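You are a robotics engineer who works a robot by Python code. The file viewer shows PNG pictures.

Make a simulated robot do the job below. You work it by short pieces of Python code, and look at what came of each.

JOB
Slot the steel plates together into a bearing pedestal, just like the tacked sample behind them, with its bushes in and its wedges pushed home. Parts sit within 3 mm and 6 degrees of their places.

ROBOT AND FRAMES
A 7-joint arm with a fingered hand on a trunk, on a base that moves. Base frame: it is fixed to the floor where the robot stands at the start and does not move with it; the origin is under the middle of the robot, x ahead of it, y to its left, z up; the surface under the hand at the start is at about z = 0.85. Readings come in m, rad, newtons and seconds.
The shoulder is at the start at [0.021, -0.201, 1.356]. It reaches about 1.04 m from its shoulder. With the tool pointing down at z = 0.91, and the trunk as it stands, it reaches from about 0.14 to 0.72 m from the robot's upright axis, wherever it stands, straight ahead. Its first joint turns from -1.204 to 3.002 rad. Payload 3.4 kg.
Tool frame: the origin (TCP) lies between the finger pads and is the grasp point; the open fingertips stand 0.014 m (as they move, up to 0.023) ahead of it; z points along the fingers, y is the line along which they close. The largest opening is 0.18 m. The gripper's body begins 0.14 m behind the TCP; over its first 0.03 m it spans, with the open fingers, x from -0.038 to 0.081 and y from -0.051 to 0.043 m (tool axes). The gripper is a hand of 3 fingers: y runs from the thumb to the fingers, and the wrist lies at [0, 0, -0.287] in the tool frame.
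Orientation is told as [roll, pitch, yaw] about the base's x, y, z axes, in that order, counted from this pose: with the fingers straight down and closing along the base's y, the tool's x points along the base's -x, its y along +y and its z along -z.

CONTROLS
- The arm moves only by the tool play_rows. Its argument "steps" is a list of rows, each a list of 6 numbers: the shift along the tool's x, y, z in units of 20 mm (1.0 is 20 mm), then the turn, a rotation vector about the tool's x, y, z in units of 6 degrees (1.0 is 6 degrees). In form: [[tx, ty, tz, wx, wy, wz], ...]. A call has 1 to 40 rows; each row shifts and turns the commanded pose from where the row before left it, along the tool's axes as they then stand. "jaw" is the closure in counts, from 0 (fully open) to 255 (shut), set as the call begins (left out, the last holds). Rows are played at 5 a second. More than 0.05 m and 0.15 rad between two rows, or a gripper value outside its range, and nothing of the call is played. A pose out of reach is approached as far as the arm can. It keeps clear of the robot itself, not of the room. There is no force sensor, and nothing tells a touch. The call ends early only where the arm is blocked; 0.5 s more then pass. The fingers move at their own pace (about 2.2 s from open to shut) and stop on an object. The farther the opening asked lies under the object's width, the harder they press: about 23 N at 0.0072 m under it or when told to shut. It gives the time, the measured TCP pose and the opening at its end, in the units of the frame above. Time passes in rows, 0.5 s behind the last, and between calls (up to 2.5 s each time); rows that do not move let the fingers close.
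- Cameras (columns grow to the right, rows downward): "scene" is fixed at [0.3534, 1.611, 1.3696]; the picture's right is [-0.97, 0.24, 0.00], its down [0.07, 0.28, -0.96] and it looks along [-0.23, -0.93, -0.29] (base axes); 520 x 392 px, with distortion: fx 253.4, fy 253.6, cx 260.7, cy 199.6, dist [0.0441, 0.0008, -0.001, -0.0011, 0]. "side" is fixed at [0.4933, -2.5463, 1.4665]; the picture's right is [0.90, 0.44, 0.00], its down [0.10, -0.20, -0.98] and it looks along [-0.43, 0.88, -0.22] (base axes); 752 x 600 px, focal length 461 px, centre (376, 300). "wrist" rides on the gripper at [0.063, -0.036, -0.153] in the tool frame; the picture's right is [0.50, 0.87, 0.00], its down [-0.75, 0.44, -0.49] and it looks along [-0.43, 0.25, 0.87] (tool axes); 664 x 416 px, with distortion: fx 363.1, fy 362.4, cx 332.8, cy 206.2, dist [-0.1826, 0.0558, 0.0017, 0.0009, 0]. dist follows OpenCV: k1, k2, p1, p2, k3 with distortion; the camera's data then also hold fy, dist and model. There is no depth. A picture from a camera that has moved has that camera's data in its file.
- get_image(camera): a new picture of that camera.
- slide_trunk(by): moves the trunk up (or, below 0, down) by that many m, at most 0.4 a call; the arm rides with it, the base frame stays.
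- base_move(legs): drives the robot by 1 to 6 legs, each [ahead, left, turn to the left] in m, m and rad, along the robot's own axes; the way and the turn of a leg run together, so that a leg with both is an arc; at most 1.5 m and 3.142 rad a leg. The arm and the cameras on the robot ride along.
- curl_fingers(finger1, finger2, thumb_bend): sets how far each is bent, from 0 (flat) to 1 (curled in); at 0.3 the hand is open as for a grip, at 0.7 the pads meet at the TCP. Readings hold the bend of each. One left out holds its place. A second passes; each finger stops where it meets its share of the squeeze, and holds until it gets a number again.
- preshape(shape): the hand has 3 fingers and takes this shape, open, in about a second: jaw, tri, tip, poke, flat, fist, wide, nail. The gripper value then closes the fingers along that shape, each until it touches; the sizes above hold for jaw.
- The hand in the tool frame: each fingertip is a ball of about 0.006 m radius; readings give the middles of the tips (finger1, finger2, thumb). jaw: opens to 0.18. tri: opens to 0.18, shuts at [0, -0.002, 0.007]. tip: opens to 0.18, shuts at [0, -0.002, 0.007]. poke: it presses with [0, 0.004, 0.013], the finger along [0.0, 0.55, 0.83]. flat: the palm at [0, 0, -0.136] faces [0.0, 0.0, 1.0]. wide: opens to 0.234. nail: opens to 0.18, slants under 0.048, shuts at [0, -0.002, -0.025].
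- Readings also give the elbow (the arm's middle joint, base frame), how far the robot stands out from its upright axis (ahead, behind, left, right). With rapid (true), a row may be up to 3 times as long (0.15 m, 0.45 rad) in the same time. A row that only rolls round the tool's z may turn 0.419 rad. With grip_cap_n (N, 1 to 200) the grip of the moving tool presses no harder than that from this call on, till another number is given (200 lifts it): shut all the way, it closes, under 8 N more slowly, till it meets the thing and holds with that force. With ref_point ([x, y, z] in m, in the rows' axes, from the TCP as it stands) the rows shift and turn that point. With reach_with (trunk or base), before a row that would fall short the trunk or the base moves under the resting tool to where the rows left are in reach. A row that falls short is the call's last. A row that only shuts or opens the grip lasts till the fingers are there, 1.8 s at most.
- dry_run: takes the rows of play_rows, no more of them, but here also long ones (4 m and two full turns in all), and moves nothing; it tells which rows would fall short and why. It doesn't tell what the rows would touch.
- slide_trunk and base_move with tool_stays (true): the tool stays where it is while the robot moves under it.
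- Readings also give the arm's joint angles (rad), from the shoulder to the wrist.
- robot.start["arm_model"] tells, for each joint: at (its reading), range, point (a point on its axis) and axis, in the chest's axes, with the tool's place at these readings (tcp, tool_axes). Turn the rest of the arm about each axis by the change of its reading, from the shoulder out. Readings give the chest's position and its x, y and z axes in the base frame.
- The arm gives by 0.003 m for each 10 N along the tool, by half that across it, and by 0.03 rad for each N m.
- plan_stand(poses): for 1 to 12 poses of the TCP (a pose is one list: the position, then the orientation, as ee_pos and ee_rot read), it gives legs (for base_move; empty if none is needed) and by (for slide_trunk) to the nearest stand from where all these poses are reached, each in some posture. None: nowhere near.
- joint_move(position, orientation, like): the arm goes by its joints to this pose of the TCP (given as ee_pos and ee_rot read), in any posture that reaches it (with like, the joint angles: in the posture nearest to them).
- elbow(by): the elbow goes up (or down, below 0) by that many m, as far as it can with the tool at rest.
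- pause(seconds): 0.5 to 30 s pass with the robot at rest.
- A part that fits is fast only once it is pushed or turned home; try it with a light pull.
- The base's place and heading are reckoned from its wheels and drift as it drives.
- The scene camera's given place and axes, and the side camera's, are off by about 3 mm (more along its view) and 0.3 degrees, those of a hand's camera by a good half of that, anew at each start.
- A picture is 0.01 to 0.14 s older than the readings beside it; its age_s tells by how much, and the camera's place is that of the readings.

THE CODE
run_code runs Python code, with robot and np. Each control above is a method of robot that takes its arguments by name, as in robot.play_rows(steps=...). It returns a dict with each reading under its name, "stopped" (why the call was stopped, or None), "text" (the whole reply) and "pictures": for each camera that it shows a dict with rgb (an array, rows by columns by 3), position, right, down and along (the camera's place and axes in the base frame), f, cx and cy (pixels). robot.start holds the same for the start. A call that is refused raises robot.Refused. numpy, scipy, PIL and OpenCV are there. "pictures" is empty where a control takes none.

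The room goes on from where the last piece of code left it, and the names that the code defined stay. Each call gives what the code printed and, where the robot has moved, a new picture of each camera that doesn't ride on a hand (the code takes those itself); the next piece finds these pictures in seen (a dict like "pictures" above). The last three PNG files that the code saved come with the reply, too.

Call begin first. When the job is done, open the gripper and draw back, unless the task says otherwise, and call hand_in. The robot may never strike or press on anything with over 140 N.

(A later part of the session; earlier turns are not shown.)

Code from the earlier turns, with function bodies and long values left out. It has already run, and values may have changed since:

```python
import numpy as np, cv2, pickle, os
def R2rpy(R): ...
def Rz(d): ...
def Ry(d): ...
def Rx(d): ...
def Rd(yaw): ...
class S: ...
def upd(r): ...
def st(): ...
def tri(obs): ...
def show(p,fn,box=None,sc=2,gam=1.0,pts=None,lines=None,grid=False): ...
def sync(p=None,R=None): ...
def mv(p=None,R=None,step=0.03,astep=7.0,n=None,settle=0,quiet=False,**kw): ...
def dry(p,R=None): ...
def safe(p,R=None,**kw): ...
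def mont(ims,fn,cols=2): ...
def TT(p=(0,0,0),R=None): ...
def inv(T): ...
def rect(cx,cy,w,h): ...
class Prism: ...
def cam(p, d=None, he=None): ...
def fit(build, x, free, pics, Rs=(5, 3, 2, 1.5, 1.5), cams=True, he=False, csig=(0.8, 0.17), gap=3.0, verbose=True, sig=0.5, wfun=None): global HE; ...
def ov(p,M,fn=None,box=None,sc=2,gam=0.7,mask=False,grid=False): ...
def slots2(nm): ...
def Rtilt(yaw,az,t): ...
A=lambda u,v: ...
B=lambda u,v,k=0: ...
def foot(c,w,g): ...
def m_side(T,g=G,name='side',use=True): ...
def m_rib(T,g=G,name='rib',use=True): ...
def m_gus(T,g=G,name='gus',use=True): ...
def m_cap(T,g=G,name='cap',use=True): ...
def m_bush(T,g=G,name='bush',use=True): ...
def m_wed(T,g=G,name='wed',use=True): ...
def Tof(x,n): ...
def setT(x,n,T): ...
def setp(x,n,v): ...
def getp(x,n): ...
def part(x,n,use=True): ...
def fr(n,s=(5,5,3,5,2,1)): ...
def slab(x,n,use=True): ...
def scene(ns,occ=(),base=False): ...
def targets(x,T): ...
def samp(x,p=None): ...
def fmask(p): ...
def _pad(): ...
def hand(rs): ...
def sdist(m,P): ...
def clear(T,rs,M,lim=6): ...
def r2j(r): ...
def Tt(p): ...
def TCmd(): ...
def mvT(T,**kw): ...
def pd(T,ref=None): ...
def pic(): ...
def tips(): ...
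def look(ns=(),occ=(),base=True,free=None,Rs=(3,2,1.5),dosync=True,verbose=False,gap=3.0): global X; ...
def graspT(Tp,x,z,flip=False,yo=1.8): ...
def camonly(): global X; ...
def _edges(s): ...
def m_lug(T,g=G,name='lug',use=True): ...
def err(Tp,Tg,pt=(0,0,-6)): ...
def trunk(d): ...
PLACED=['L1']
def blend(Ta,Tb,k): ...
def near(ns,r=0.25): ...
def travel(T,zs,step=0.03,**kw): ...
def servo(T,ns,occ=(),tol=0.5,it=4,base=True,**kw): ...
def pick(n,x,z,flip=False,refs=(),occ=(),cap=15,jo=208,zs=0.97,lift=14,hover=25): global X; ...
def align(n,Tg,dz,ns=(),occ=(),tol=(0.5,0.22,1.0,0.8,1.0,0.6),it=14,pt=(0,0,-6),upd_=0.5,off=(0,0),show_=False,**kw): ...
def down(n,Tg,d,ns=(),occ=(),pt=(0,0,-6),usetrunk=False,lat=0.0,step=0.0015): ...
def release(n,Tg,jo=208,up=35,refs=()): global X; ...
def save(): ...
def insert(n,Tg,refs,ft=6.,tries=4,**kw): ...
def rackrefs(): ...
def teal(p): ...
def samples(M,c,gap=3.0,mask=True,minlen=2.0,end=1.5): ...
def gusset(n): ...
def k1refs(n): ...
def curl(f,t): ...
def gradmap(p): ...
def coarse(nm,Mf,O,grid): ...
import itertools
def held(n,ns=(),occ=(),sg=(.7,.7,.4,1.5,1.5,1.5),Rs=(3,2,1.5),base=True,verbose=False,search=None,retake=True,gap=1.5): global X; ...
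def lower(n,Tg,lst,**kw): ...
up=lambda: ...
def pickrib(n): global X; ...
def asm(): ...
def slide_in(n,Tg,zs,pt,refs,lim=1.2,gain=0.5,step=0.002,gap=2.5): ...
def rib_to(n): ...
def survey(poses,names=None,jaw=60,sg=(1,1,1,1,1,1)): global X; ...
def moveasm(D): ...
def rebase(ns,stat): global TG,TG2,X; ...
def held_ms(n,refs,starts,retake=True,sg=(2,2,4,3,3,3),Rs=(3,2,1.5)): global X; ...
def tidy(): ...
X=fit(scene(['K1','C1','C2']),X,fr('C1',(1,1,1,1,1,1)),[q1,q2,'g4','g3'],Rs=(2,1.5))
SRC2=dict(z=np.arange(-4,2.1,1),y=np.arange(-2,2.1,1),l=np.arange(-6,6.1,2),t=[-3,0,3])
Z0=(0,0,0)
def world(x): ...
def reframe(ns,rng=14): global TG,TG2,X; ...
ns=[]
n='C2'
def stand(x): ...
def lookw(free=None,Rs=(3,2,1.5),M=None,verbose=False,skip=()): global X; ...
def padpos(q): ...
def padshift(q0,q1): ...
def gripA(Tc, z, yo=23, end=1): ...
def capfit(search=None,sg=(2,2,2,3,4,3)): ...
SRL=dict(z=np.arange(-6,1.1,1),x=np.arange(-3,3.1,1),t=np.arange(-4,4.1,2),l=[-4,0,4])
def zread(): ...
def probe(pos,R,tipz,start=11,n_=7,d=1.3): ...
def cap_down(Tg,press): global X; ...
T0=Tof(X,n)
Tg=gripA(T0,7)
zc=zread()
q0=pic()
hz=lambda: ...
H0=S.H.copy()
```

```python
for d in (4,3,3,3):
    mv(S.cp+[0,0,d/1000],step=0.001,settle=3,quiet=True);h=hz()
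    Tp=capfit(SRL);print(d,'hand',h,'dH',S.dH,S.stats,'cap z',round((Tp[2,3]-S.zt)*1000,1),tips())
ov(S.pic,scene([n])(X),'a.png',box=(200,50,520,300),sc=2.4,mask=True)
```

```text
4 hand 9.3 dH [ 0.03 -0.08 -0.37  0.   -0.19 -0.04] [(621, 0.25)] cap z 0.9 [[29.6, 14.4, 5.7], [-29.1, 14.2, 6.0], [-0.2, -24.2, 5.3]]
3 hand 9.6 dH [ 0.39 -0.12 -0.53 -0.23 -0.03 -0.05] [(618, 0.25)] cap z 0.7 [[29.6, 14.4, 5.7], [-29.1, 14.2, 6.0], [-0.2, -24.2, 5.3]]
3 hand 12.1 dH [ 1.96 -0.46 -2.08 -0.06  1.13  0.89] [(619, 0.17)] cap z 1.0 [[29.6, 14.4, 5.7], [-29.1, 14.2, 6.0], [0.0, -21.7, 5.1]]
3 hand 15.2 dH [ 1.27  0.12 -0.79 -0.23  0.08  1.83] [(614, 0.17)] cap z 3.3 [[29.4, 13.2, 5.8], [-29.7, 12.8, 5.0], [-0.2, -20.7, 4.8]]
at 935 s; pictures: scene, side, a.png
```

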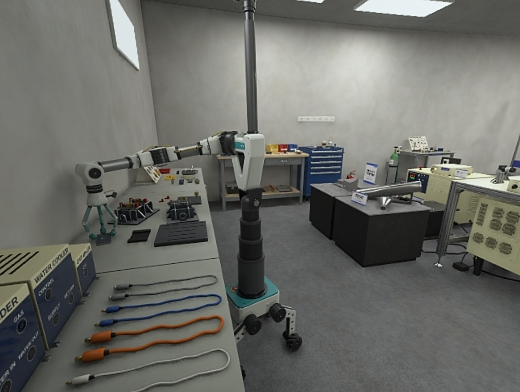

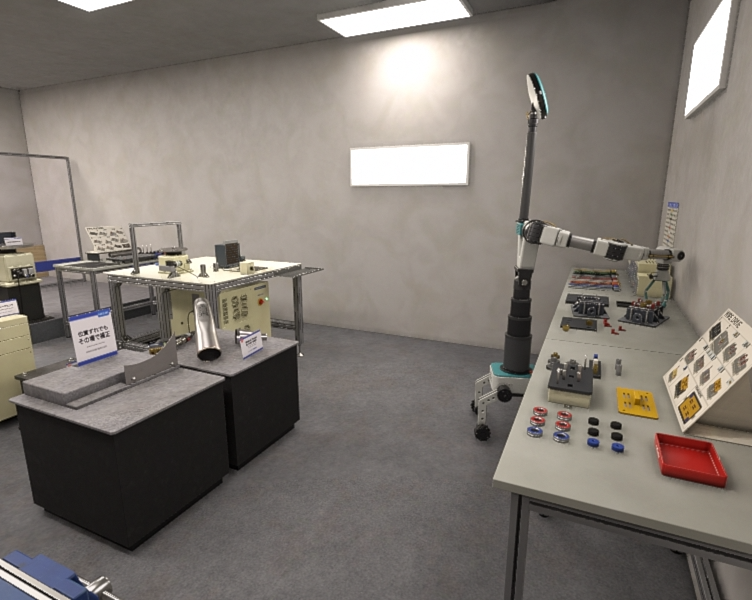

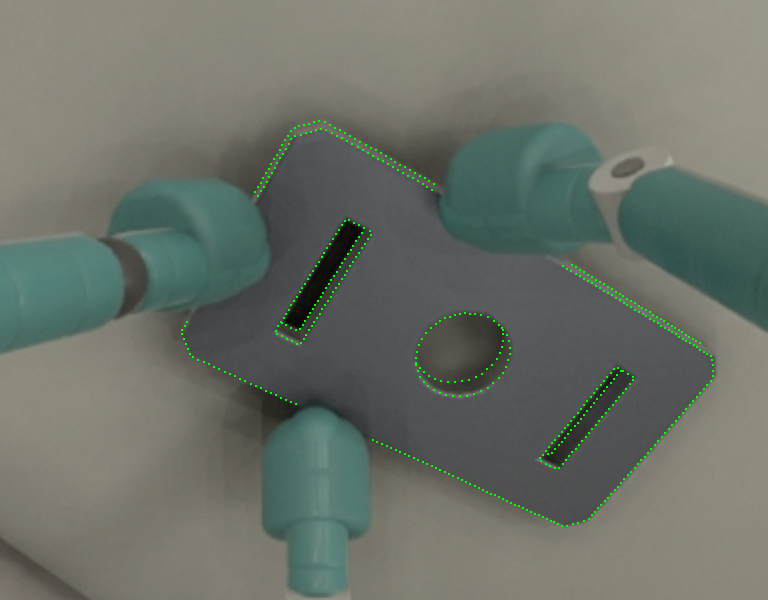

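```python
mv(S.cp-[0,0,0.006],step=0.001,settle=3,quiet=True);print(hz())
mv(jaw=135,settle=8,quiet=True)
mv(S.cp+[0,0,0.05],step=0.01,settle=3,quiet=True)
sync(np.r_[S.p[:2],zread()],S.cR)
def refind(n='C2'):
    global X
    nm=pic();T0=TT(np.r_[Tof(X,n)[:2,3],S.zt-0.0002],Rz(X[n+'a']))
    gs=list(itertools.product(np.arange(-14,14.1,1.5),np.arange(-8,8.1,1.5),np.arange(-6,6.1,1.5)))
    Ds=[T0@TT((a/1000,b/1000,0),Rz(t))@inv(T0) for a,b,t in gs]
    sc=coarse(nm,m_cap(T0,X),[],Ds);setT(X,n,Ds[sc.argmax()]@T0)
    X=fit(scene([n]),X,fr(n,(3,3,0,3,0,0)),[nm],Rs=(3,2,1.5),gap=2,csig=(0.5,0.1));T=Tt(nm);sync(T[:3,3],T[:3,:3])
refind()
upd(robot.preshape(shape='jaw'));mv(jaw=125,settle=6,quiet=True)
T0=Tof(X,n);Tg=graspT(T0,0,7.3,flip=False,yo=11.5);print(np.degrees(R2rpy(Tg[:3,:3])),Tg[:3,3])
print(dry(Tg[:3,3],Tg[:3,:3]))
assert safe(Tg[:3,3]+[0,0,0.04],Tg[:3,:3],settle=3,quiet=True);print(S.r['joint angles'],S.r['stands out'])
refind();T0=Tof(X,n);Tg=graspT(T0,0,7.3,flip=False,yo=11.5)
ov(S.pic,scene([n])(X),'a.png',sc=1.5,mask=True)
```

```text
10.7
C2x=807.15(0.51) C2y=396.97(0.51) C2a=106.86(0.15) [(460, 0.38)]
[  0.       0.     106.8556] [0.7961 0.3936 0.8641]
every row is in reach
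[1.435, 0.415, -1.435, 0.901, -1.738, 1.534, 0.517] [0.779, 0.285, 0.269, 0.406]
C2x=807.84(0.50) C2y=396.48(0.50) C2a=107.18(0.13) [(465, 0.19)]
at 949 s; pictures: scene, side, a.png
```

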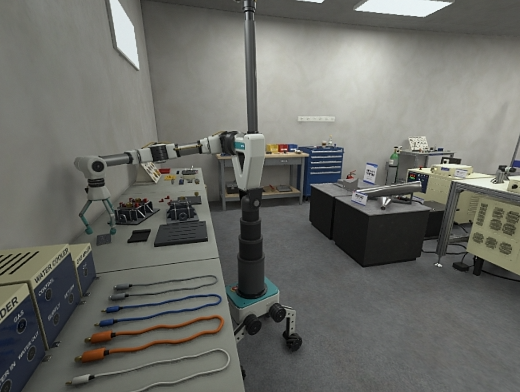

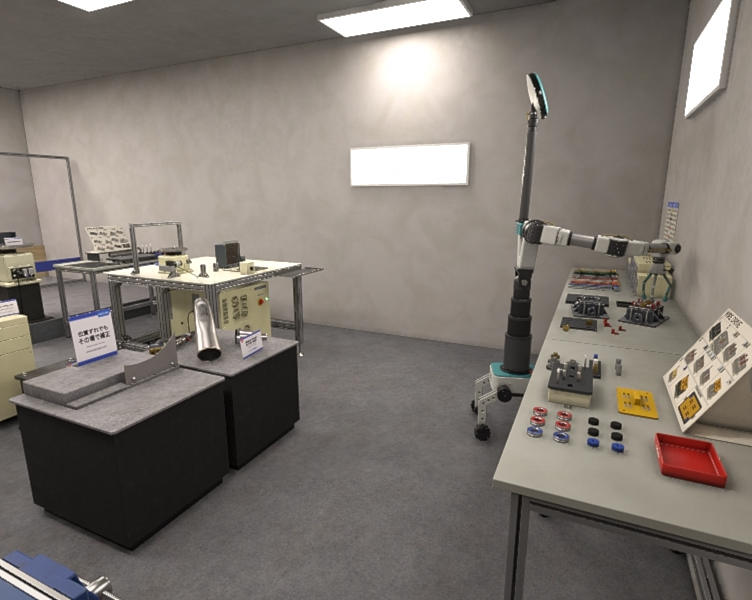

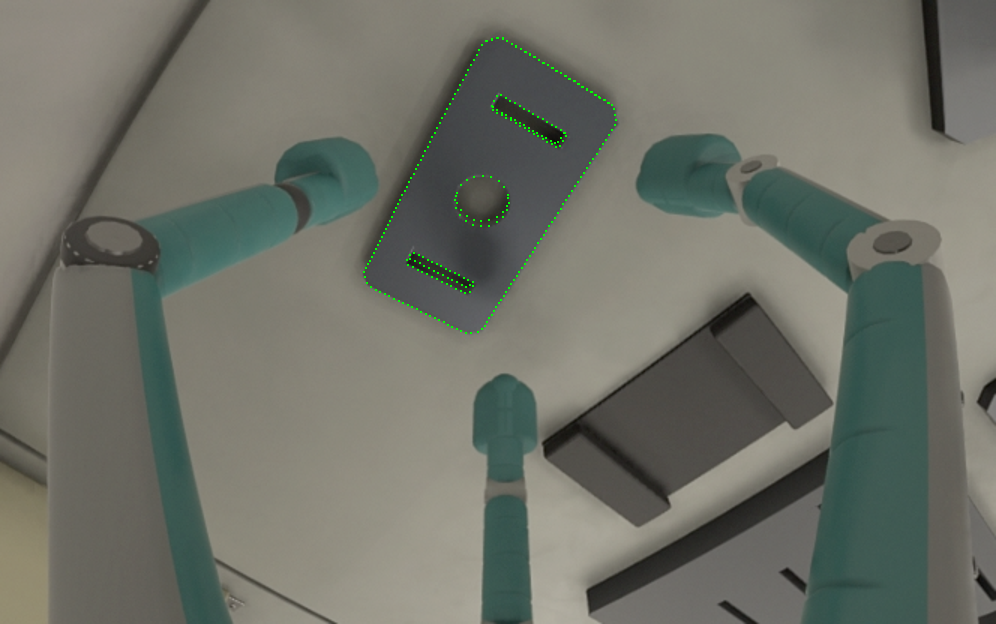

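```python
qs1=S.pic
mvT(TT((0,0,0.009))@Tg,step=0.008,settle=3,quiet=True);refind();T0=Tof(X,n);Tg=graspT(T0,0,7.3,flip=False,yo=11.5)
sync(np.r_[S.cp[:2],zread()],S.cR)
mvT(TT((0,0,-0.004))@Tg,step=0.002,settle=3,quiet=True);q0=pic()
print('pressed',hz(),tips(),np.degrees(R2rpy(S.R)))
S.H=inv(Tt(q0))@T0;capfit(dict(x=np.arange(-3,3.1,1),y=np.arange(-3,3.1,1)));H0=S.H.copy();print(pd(H0))
mv(jaw=255,grip_cap_n=12,settle=10,quiet=True);print('closed',hz(),tips(),S.r['grip_width'])
Tp=capfit(dict(x=np.arange(-4,4.1,1),y=np.arange(-8,8.1,1),a=np.arange(-6,6.1,1.5)));print(S.dH,S.stats,pd(S.H))
SRL=dict(z=np.arange(-5,1.1,1),y=np.arange(-3,3.1,1),t=np.arange(-4,4.1,2),l=[-6,-3,0,3,6])
for d in (6,3,3):
    mv(S.cp+[0,0,d/1000],step=0.001,settle=3,quiet=True);h=hz()
    Tp=capfit(SRL);print(d,'hand',h,'dH',S.dH,S.stats,'cap z',round((Tp[2,3]-S.zt)*1000,1),tips())
ov(S.pic,scene([n])(X),'a.png',box=(200,20,480,300),sc=2.4,mask=True)
```

```text
C2x=806.88(0.50) C2y=397.47(0.50) C2a=107.13(0.13) [(511, 0.2)]
pressed 7.0 [[44.8, 25.6, 6.7], [-44.4, 25.5, 7.2], [0.1, -52.4, 8.2]] [  0.0573   0.0573 107.315 ]
[  0.38 -11.59  14.4   -0.27 179.95  -0.48]
closed 8.0 [[20.8, 19.9, 4.9], [-19.2, 20.4, 5.0], [-0.3, -36.2, 6.5]] 0.0578
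[-1.19  1.   -0.93 -0.04  0.12  0.55] [(656, 0.24)] [   1.56  -10.59   15.32    0.33 -179.49    0.67]
6 hand 8.9 dH [ 0.06 -0.92 -1.38  0.25  0.31 -0.33] [(675, 0.21)] cap z -0.7 [[19.9, 19.4, 4.8], [-18.3, 18.9, 5.3], [0.0, -36.7, 5.9]]
3 hand 11.4 dH [-0.01 -0.71 -0.74  0.05  0.45 -0.19] [(678, 0.22)] cap z 0.9 [[19.6, 17.5, 4.8], [-17.1, 18.5, 5.4], [-0.1, -37.7, 7.0]]
3 hand 13.9 dH [ 0.   -0.01  0.02  0.    0.    0.01] [(674, 0.21)] cap z 3.4 [[19.6, 17.5, 4.8], [-17.1, 18.5, 5.4], [-0.1, -37.7, 7.0]]
at 960 s; pictures: scene, side, a.png
```

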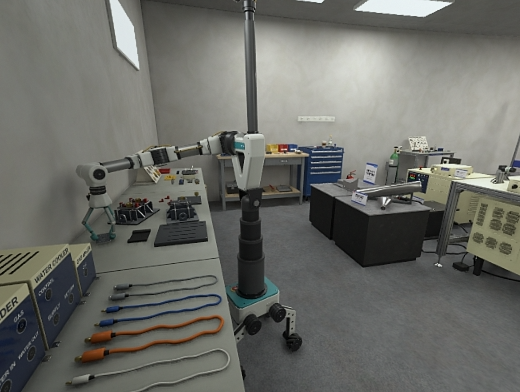

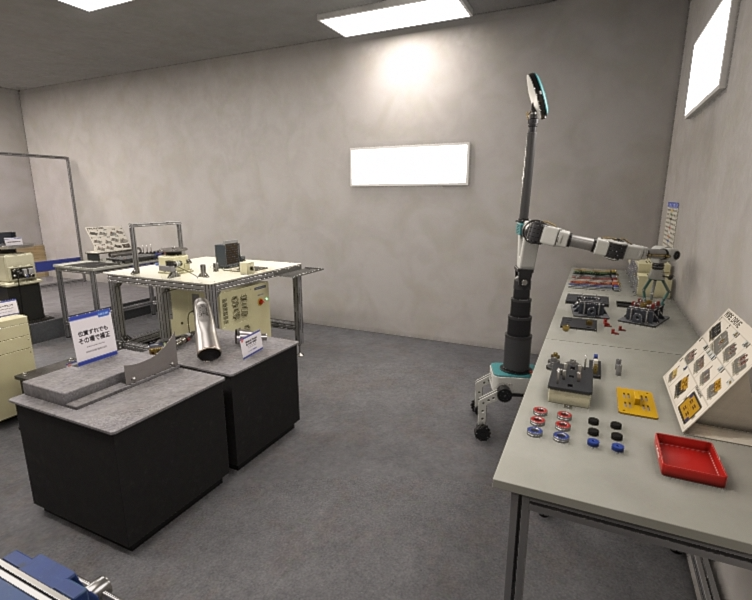

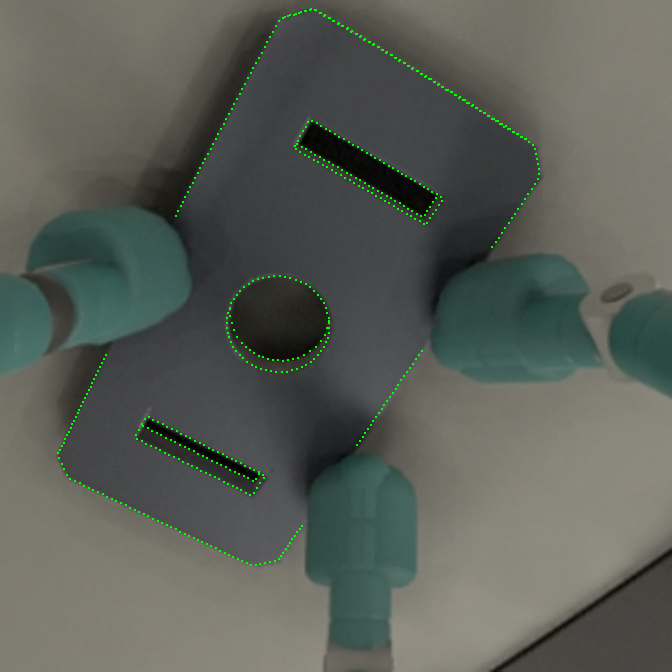

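```python
upd(robot.pause(seconds=4));Tp=capfit();print('pause',S.dH,pd(S.H),tips())
ca,cb=cam(ns[-1]),cam(qs1)
U=lambda u,v,s:(np.array([u,v])+.5)/s-.5
Ps=[]
for a,b in [((756,319),(640,527)),((656,387),(544,452)),((638,167),(832,403)),((532,255),(752,305))]:
    P,e=tri([(ca,U(*a,1.6)),(cb,U(*b,1.5))]);print(P,e);Ps.append(P)
Ps=np.array(Ps);c=Ps.mean(0);d=(Ps[0]+Ps[1]-Ps[2]-Ps[3])/2;print(c,np.linalg.norm(d),np.degrees(np.arctan2(d[1],d[0])))
setp(X,'N',[c[0]*1000,c[1]*1000,c[2]*1000,np.degrees(np.arctan2(d[1],d[0]))]);X.update(NL=np.linalg.norm(d)*500,NW=33.,Nr=20.,Nb=8.)
def stand(x,p=None):
    T=Tof(x,'N');h=x['Nz']-S.zt*1000
    return [Prism([rect(s*(x['NL']-x['Nr']/2),0,x['Nr'],2*x['NW'])],-h,0,T,'N') for s in(-1,1)]+[Prism([rect(0,0,2*x['NL']-2*x['Nr'],2*x['NW'])],-h,-x['Nb'],T,'N',faces=(1,),vert=False)]
X=fit(stand,X,{**fr('N',(3,3,3,3,0,0)),'NL':3,'NW':3,'Nr':3,'Nb':3},[ns[-1],qs1],Rs=(5,3,2,1.5),cams=False)
mont([ov(ns[-1],stand(X),None,box=(310,90,490,260),sc=3.5),ov(qs1,stand(X),None,box=(350,180,570,365),sc=3.2)],'m.png')
```

```text
pause [ 0.01 -0.01 -0.02 -0.01 -0.04  0.01] [   1.51  -12.22   17.46   -0.12 -179.98    1.8 ] [[19.6, 17.5, 4.8], [-17.1, 18.5, 5.4], [-0.1, -37.7, 7.0]]
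[0.6149 0.4607 0.8601] [array([-0.3, -0.4]), array([-0.3,  0.5])]
[0.6933 0.4647 0.856 ] [array([-0.6, -0.8]), array([-0.7,  1.2])]
[0.6182 0.3381 0.8582] [array([0.4, 0.3]), array([ 0.4, -0.5])]
[0.6962 0.3417 0.8564] [array([0.5, 0.3]), array([ 0.5, -0.7])]
[0.6557 0.4013 0.8577] 0.12290320060462728 91.43322765293539
Nx=652.33(0.13) Ny=403.20(0.12) Nz=852.46(0.32) Na=91.50(0.12) NL=64.21(0.12) NW=36.33(0.13) Nr=23.59(0.17) Nb=7.57(2.94) [(164, 0.66), (151, 0.3)]
at 964 s; pictures: scene, side, m.png
```

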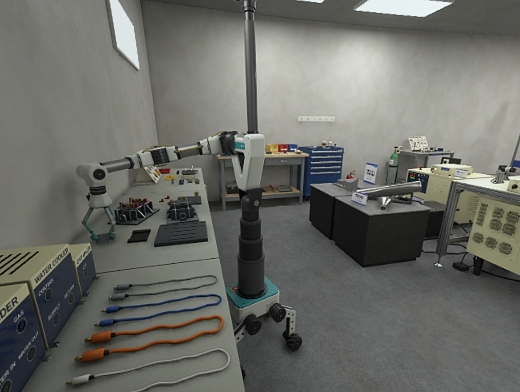

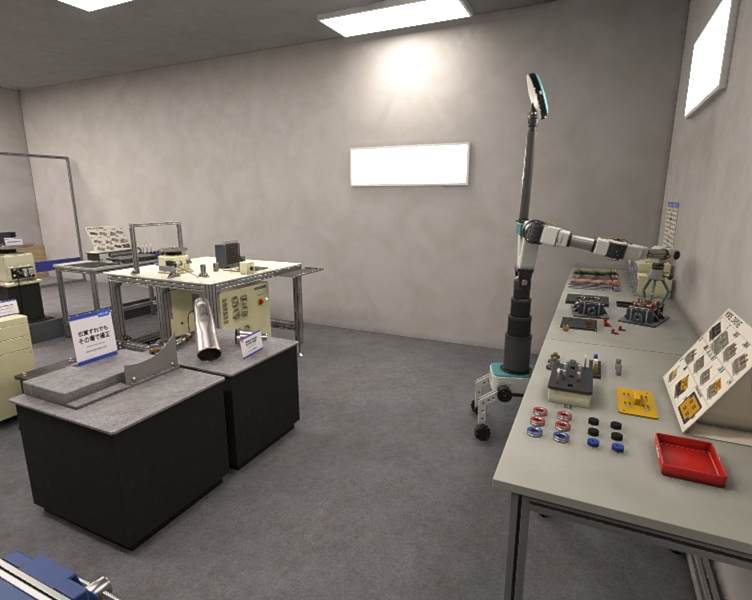

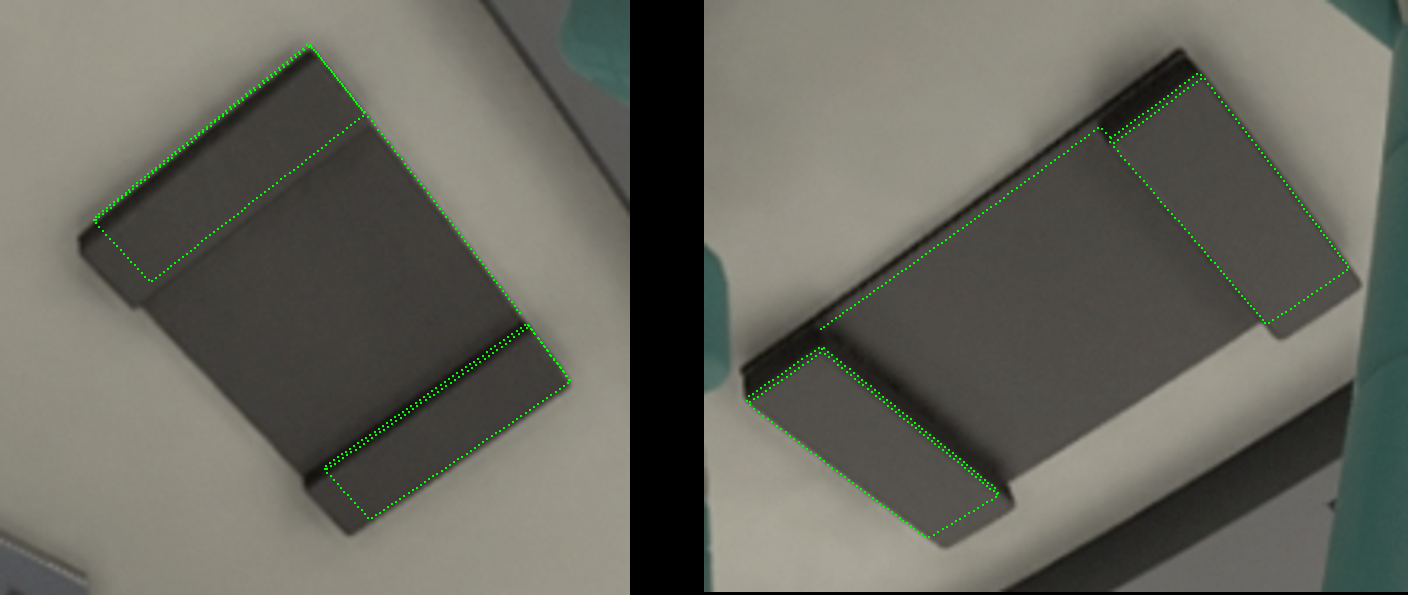

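```python
setp(X,'N',[655.7,401.3,862.5,91.5]);X.update(NL=60.5,NW=37.5,Nr=21.,Nb=9.)
X=fit(stand,X,{**fr('N',(3,3,3,3,0,0)),'NL':3,'NW':3,'Nr':3,'Nb':3},[ns[-1],qs1],Rs=(3,2,1.5),cams=False)
a=ov(qs1,stand(X),None,box=(350,180,570,365),sc=2.6)
Ts=Tof(X,'N')@TT((0,0.014,0))
sync(np.r_[S.p[:2],zread()],S.cR)
mv(S.cp+[0,0,0.021],step=0.002,settle=2,quiet=True)
Tp=capfit(SRL);print(S.dH,pd(S.H))
T=TT((0,0,0.012))@Ts@inv(S.H)
if np.abs(S.dH).max()<1:
    assert safe(T[:3,3],T[:3,:3],step=0.006,astep=1,settle=3,quiet=True)
    nm=pic();setT(X,n,Tt(nm)@S.H)
    fit(lambda x,p:stand(X)+scene(['K1'],['C2'])(X)+samp(X),X,{},[nm],Rs=(4,3,2,1.5),gap=4);T=Tt(nm);sync(T[:3,3],T[:3,:3])
    Tp=capfit(SRL);print(S.dH,pd(TCmd()@S.H,Ts))
mont([a,ov(S.pic,stand(X)+scene([n])(X),None,box=(180,20,480,300),sc=2.4,mask=True)],'m.png')
```

```text
Nx=655.97(0.09) Ny=401.66(0.10) Nz=859.42(0.20) Na=91.47(0.10) NL=61.83(0.12) NW=39.87(0.07) Nr=22.24(0.15) Nb=8.63(0.22) [(238, 0.29), (223, 0.18)]
[ 0.05 -0.   -0.04 -0.26 -0.07 -0.1 ] [  1.46 -12.22  17.5   -0.29 179.91  -1.7 ]
 [(227, 0.19)]
[-0.42 -0.14  0.75  0.43  0.47  0.45] [-1.17  0.1  12.34  1.05  0.22  0.87]
at 973 s; pictures: scene, side, m.png
```

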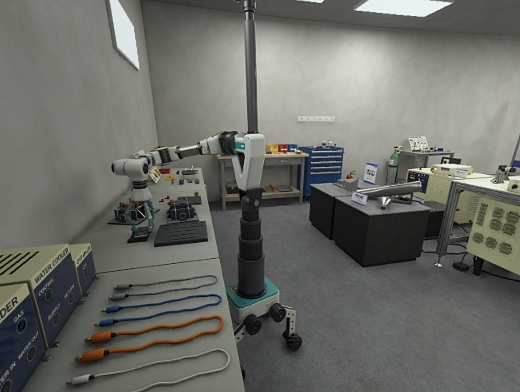

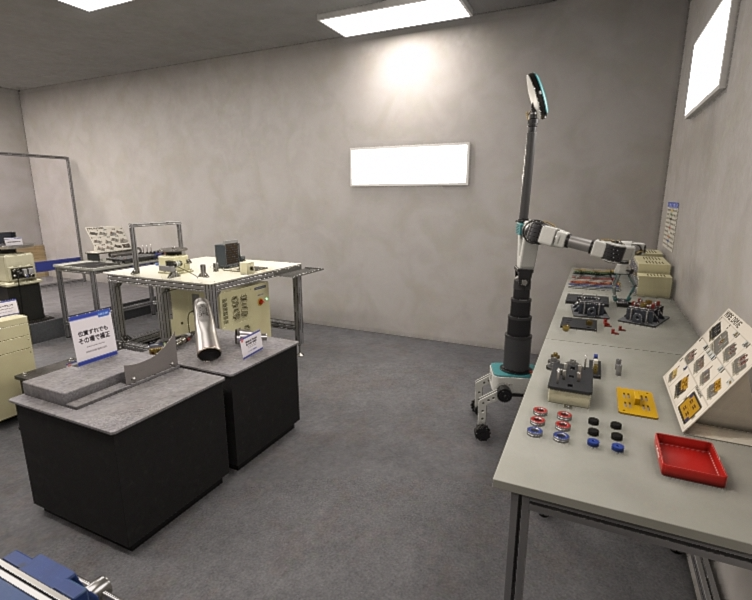

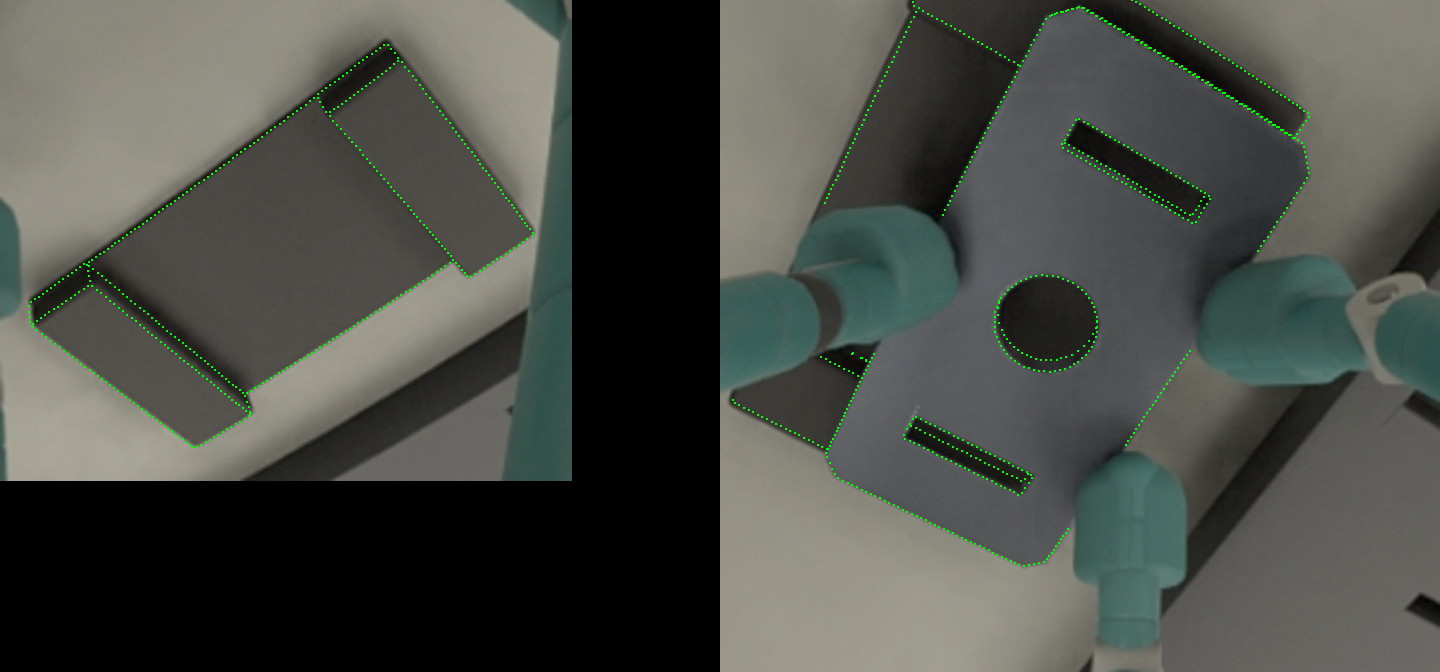

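```python
TG2=targets(X,asm());Tg=TG2['C2']
mv([S.cp[0],S.cp[1],0.925],step=0.004,quiet=True)
T=Tg@TT((0,0,0.045))@Rz4(180) if False else None
Tg=TG2['C2']@TT((0,0,0),Rz(180))
T=TT((0,0,0.045))@Tg@inv(S.H);print(np.degrees(R2rpy(T[:3,:3])),T[:3,3])
assert safe([0.62,0.37,T[2,3]],Rd(187),step=0.006,astep=2,settle=2,quiet=True)
Tp=capfit(SRL);print(S.dH,pd(S.H),tips())
if np.abs(S.dH).max()<1.2:
    assert safe(T[:3,3],T[:3,:3],step=0.006,astep=2,settle=3,quiet=True)
    Tp=held(n,PLACED,search=SRC2,gap=1.5,sg=(2,2,2,3,4,3),verbose=True);S.H=S.Hnew;print(err(Tp,Tg,Z0),S.st0,tips(),S.r['joint angles'])
ov(S.pic,scene([n]+PLACED,base=True)(X),'a.png',box=(180,0,500,300),sc=2.6,mask=True)
```

```text
[  -1.5517   -0.3692 -172.4588] [0.4776 0.1665 0.9791]
[ 0.09 -0.11 -0.1  -0.18  0.6   0.29] [   1.79  -12.49   16.86   -0.1  -179.31    3.36] [[18.3, 17.9, 5.6], [-17.9, 18.9, 4.3], [-0.1, -37.7, 7.0]]
coarse {'z': np.float64(0.0), 'y': np.float64(0.0), 'l': np.float64(0.0), 't': np.float64(0.0)} 3.32 2.24
Dx=-0.11(0.04) Dy=-0.06(0.06) Dz=0.13(0.15) Da=0.31(0.06) Dl=0.34(0.38) Dt=0.07(0.15) [(682, 0.26)]
[ 3.36 -0.64 44.96  1.77  0.73 -0.02] [(669, 0.29)] [[18.3, 17.9, 5.6], [-17.9, 18.9, 4.3], [-0.1, -37.7, 7.0]] [1.419, 1.321, -1.374, 2.337, -1.576, 1.609, -0.354]
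at 996 s; pictures: scene, side, a.png
```

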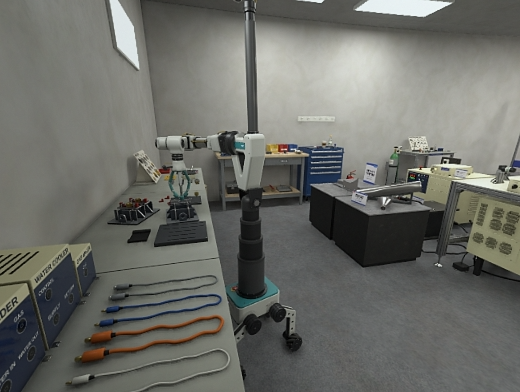

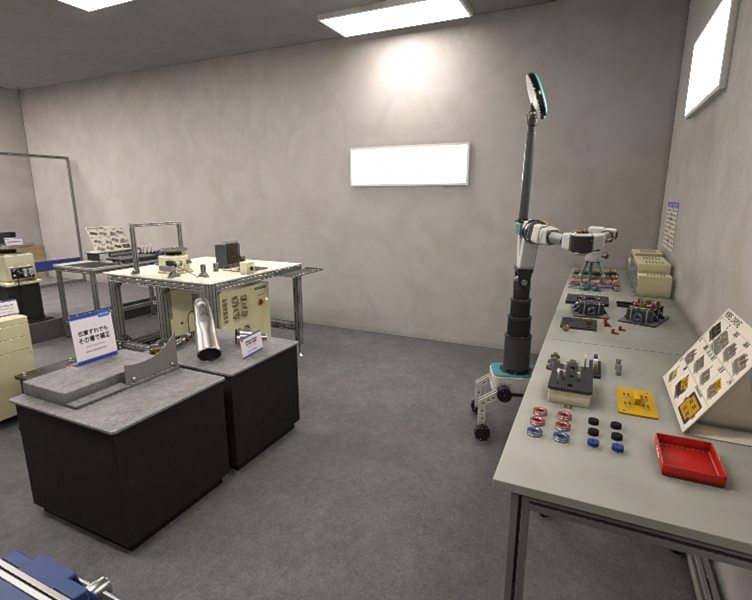

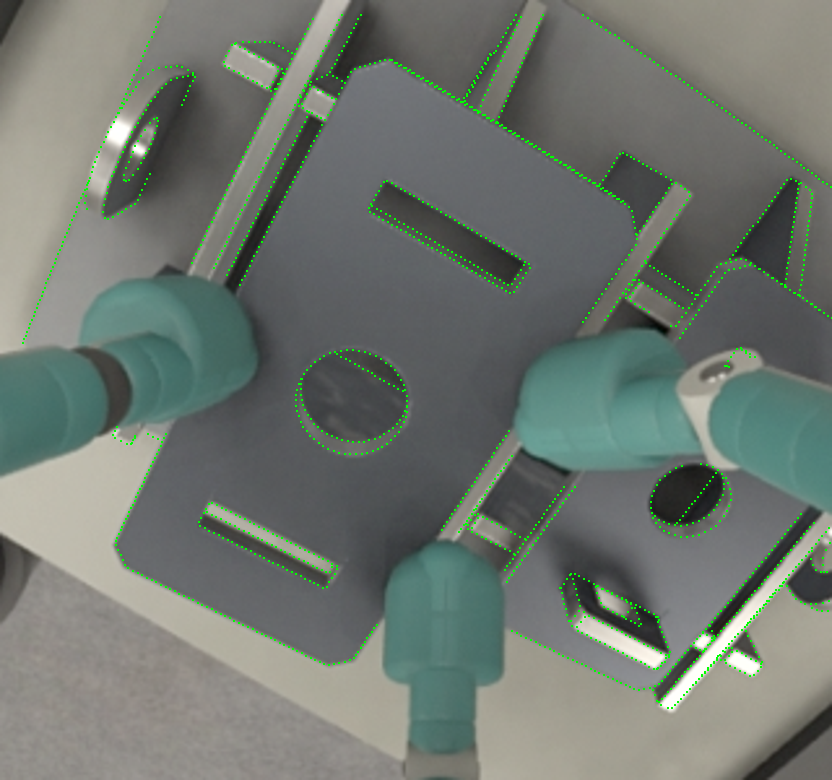

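```python
Tg2=Tg@TT((-0.00035,0,0.0012),Rx(0.5)@Ry(0.4))
mvT(Tg2@TT((0,0,0.032))@inv(S.H),step=0.004,astep=1,settle=2,quiet=True);held(n,PLACED,gap=2);S.H=S.Hnew
ok=align(n,Tg2,25.6,PLACED,tol=(0.28,0.6,0.9,0.9,0.6,0.4),pt=Z0,gap=2,show_=True,it=16)
if ok: ok=slide_in(n,Tg2,[22.5,20,17,13,9,5,2,0],Z0,PLACED,gap=2,step=0.001,lim=1.5)
print(ok,tips())
ov(S.pic,scene([n]+PLACED,base=True)(X),'a.png',box=(180,0,500,300),sc=2.6,mask=True)
```

```text
al 0 [ 0.66  0.22  0.03 -0.36  0.03  0.03] dH [-0.02  0.04 -0.07  0.01 -0.09 -0.06]
 al 1 [ 0.   -0.42  0.21  0.1   0.02  0.07] dH [ 0.17  0.   -0.02  0.02 -0.05  0.13]
 aligned 1 [ 0.   -0.42  0.21  0.1   0.02  0.07] dH [ 0.17  0.   -0.02  0.02 -0.05  0.13]
 dz 22.5 [-0.19 -0.26 22.2   0.31  0.02  0.02] dH [ 0.31 -0.01 -0.32 -0.02  0.1   0.14] dev [ 0.48 -0.1  -0.08]
 dz 20 [-0.1   0.28 19.35  0.26 -0.02  0.18] dH [ 0.16 -0.05 -0.3   0.1   0.08  0.01] dev [0.07 0.45 0.27]
 dz 17 [ 0.5  -0.11 16.81  0.35  0.34  0.14] dH [ 0.27 -0.12 -0.02  0.1   0.24  0.37] dev [-0.39 -0.17  0.1 ]
 dz 13 [ 0.87 -0.14 12.19  0.37 -0.15  0.26] dH [ 0.1  -0.08 -0.32  0.2   0.25 -0.07] dev [-0.54 -0.06  0.41]
 dz 9 [-0.12 -0.34  9.38  0.1   0.31  0.51] dH [-0.    0.14 -0.34  0.42  0.24 -0.3 ] dev [ 0.44 -0.42 -0.72]
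 dz 5 [ 0.44  0.33  4.74 -0.79 -4.13  0.28] dH [-0.37  1.2  -1.03  0.11 -0.28 -3.91] dev [-0.03 -0.43 -0.68]
  resists
False [[14.6, 7.7, 7.1], [-13.2, 8.0, 6.5], [-0.1, -19.4, 7.6]]
at 1008 s; pictures: scene, side, a.png
```

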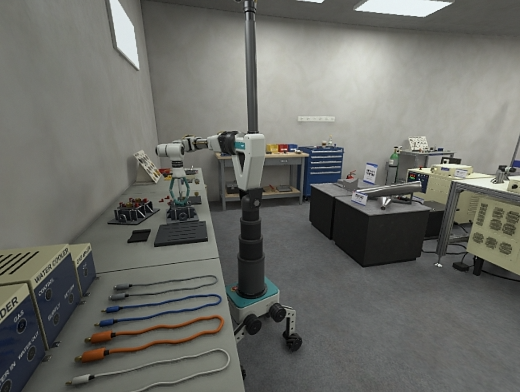

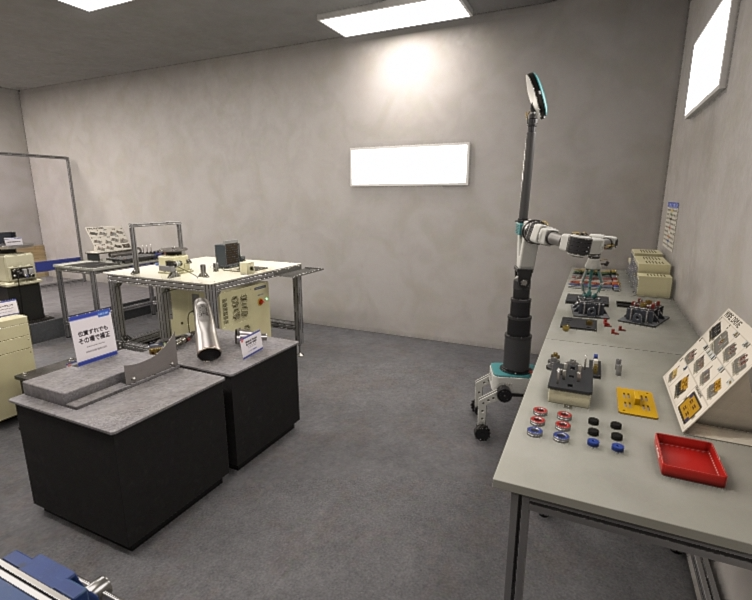

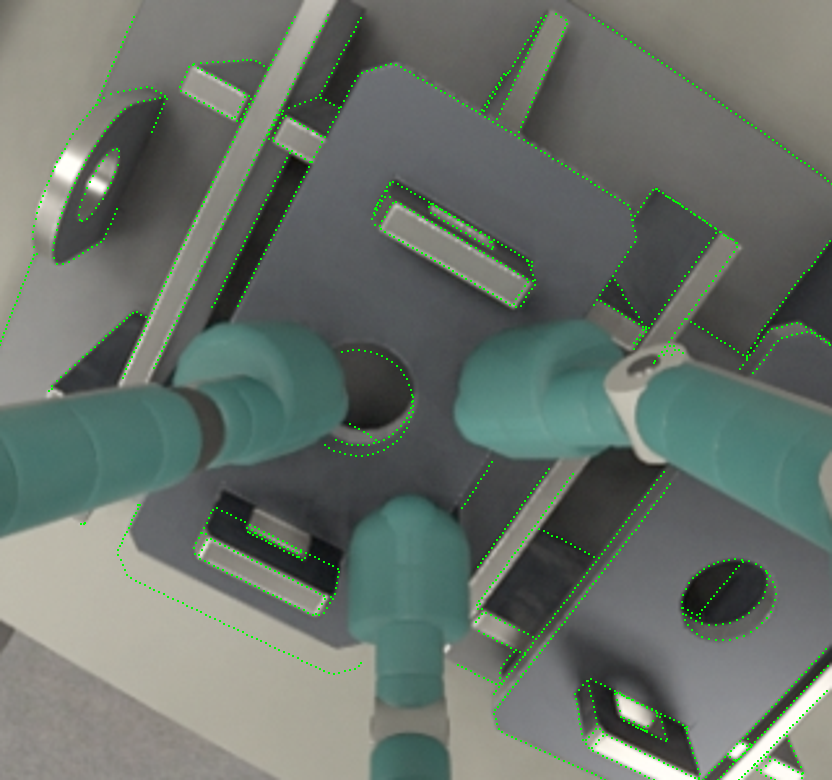

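```python
import inspect, os
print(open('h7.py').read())
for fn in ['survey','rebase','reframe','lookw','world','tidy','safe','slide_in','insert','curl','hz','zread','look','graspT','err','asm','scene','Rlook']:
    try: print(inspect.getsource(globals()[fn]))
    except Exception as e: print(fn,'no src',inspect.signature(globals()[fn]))
st();print(tips())
```

```text
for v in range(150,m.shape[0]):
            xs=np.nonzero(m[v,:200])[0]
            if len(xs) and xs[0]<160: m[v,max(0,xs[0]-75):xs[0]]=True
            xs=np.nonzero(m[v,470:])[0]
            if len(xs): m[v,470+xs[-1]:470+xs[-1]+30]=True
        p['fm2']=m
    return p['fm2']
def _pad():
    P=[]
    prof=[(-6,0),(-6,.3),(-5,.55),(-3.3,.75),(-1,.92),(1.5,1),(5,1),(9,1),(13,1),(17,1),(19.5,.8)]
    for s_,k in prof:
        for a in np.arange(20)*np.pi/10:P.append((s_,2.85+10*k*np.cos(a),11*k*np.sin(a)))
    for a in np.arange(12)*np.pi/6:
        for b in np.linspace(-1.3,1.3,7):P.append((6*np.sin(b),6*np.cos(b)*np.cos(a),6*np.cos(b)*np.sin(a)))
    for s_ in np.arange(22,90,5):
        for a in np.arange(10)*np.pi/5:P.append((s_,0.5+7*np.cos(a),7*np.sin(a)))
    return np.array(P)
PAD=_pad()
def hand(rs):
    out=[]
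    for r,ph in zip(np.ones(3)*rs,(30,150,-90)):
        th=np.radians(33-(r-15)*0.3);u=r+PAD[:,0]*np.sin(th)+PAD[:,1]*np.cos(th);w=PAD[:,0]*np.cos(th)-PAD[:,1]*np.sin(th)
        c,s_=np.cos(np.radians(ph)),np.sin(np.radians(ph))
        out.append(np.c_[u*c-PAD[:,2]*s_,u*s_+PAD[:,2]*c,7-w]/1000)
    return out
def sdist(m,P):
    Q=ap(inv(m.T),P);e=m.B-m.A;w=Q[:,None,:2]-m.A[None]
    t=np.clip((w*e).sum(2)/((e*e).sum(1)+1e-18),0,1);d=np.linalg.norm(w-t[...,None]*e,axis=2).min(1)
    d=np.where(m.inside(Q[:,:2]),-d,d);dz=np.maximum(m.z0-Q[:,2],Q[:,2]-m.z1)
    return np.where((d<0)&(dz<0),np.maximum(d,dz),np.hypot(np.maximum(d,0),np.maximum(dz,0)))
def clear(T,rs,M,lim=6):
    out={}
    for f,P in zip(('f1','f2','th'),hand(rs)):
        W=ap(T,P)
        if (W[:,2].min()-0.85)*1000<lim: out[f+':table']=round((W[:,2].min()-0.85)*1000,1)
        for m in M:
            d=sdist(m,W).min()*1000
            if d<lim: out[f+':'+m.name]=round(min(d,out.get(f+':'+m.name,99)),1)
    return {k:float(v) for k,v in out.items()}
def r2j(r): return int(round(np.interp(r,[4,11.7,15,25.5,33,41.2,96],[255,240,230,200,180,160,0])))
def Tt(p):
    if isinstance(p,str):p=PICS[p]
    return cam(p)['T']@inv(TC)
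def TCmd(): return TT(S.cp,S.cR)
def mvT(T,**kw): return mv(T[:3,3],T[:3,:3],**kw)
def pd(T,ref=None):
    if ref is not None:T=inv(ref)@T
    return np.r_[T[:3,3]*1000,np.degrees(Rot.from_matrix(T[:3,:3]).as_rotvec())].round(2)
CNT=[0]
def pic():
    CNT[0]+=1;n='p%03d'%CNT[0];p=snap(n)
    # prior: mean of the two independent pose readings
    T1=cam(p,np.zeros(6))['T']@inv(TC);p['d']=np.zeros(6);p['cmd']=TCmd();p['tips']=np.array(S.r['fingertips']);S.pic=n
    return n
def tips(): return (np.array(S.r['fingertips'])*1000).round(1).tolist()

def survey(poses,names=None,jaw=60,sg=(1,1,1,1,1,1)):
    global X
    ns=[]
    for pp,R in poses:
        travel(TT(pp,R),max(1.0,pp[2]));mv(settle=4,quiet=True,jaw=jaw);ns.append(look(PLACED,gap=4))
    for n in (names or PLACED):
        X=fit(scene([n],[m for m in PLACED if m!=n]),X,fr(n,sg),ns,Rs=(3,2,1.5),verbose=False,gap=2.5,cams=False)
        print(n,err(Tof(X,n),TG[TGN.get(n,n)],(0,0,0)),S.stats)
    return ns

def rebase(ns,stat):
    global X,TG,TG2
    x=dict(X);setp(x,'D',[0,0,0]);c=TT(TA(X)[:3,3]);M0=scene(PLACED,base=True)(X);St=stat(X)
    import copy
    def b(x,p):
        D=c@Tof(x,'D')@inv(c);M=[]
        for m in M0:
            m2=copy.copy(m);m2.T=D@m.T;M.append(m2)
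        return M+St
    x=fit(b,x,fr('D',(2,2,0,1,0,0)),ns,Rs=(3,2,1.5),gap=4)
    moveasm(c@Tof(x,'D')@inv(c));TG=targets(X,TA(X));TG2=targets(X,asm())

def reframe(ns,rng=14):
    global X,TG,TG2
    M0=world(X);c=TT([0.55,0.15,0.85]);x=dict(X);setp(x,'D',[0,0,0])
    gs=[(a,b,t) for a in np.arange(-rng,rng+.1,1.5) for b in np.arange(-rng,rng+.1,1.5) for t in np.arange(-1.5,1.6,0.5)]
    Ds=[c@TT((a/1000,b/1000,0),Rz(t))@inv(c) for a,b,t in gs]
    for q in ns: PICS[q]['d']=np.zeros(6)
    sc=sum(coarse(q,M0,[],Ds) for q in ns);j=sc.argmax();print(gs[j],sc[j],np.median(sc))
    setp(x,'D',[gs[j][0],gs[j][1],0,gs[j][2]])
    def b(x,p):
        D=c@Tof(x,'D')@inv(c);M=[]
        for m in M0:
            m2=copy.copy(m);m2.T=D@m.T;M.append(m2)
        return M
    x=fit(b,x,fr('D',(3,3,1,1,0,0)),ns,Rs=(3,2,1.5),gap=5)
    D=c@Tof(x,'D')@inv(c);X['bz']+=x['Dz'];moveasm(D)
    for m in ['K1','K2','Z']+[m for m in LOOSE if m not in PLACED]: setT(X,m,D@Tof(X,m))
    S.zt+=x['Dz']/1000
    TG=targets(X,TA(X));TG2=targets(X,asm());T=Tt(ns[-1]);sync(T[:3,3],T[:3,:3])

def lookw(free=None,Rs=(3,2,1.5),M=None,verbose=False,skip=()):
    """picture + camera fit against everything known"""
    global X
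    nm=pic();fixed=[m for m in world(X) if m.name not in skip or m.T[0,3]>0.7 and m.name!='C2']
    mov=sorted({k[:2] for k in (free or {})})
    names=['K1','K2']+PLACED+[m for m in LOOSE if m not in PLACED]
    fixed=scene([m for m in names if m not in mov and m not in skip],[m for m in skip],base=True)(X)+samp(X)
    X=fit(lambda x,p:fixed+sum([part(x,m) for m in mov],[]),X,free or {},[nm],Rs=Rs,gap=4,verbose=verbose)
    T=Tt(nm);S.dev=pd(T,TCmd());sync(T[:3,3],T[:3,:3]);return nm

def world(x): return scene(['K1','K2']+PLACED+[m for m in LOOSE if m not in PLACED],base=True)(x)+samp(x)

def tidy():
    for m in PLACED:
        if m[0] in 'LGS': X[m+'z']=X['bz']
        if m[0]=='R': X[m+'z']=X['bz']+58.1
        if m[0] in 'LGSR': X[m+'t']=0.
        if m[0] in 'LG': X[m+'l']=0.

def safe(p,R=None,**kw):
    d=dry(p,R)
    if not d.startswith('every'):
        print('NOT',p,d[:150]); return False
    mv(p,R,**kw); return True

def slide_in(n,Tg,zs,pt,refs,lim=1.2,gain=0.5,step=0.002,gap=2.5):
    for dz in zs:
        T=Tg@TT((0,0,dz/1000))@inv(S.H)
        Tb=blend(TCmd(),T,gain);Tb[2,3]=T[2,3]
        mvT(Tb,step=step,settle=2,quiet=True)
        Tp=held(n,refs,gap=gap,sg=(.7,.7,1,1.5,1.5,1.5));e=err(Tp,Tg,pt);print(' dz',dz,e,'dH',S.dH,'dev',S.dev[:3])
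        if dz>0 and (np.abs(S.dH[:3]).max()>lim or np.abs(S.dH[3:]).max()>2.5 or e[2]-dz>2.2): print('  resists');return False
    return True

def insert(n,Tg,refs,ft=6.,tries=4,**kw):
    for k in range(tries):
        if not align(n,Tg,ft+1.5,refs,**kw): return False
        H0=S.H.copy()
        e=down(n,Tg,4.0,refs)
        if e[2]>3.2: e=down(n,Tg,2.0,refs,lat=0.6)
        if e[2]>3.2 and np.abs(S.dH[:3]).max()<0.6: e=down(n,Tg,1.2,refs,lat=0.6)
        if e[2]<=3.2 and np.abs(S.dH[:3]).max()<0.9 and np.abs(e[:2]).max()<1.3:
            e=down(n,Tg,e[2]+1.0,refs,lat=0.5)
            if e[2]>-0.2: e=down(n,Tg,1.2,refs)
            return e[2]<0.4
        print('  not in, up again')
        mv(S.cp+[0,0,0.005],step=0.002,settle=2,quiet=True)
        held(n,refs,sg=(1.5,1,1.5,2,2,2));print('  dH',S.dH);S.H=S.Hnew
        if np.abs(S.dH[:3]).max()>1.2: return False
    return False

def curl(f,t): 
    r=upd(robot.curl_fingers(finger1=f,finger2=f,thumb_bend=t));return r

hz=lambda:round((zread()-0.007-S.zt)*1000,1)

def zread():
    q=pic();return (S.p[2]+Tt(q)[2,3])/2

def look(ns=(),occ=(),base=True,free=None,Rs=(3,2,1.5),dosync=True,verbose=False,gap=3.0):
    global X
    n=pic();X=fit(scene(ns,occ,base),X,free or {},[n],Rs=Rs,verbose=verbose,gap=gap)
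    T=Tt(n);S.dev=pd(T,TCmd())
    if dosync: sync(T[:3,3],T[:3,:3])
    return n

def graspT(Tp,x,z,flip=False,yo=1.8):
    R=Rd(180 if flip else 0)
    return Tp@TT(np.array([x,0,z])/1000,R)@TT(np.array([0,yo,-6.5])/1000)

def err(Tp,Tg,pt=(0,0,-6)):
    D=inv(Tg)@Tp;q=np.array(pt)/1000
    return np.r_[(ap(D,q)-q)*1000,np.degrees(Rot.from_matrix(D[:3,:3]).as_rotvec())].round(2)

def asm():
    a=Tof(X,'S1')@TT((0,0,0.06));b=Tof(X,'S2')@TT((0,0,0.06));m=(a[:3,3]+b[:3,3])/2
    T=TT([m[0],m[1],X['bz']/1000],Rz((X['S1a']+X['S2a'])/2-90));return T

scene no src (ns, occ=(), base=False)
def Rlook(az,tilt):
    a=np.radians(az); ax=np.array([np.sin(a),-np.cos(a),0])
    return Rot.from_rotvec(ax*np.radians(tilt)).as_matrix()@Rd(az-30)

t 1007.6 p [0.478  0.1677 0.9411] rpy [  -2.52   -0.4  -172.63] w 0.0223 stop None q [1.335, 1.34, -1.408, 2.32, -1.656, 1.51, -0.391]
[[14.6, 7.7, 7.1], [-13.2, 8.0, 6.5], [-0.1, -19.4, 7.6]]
at 1008 s; pictures: none, as the robot has not moved
```

```python
sync()
mv(S.cp+[0,0,0.07],step=0.008,jaw=215,settle=2)
print(tips())
setT(X,'C2',TG2['C2']@TT((0,0,0.002)))
if 'C2' not in PLACED: PLACED.append('C2')
mv(jaw=60,settle=8)
a=look([m for m in PLACED if m!='C2'],['C2'],gap=4)
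ov(a,scene(PLACED)(X),'a.png',sc=2)
show(a,'b.png',sc=2,gam=0.7)
st()
```

```text
mv [0.478  0.1677 1.0111] err mm [ 0.2  0.6 -0.2] deg [0. 0. 0.] w 0.029
[[16.5, 10.1, 7.7], [-17.5, 10.2, 7.5], [-0.2, -20.1, 6.7]]
mv [0.478  0.1677 1.0111] err mm [ 0.3  0.6 -0.2] deg [0. 0. 0.] w 0.1376
t 1013.6 p [0.4783 0.1683 1.0109] rpy [  -2.52   -0.4  -172.63] w 0.1376 stop None q [1.518, 1.337, -1.375, 2.321, -1.484, 1.637, -0.379]
at 1014 s; pictures: scene, side, a.png, b.png
```

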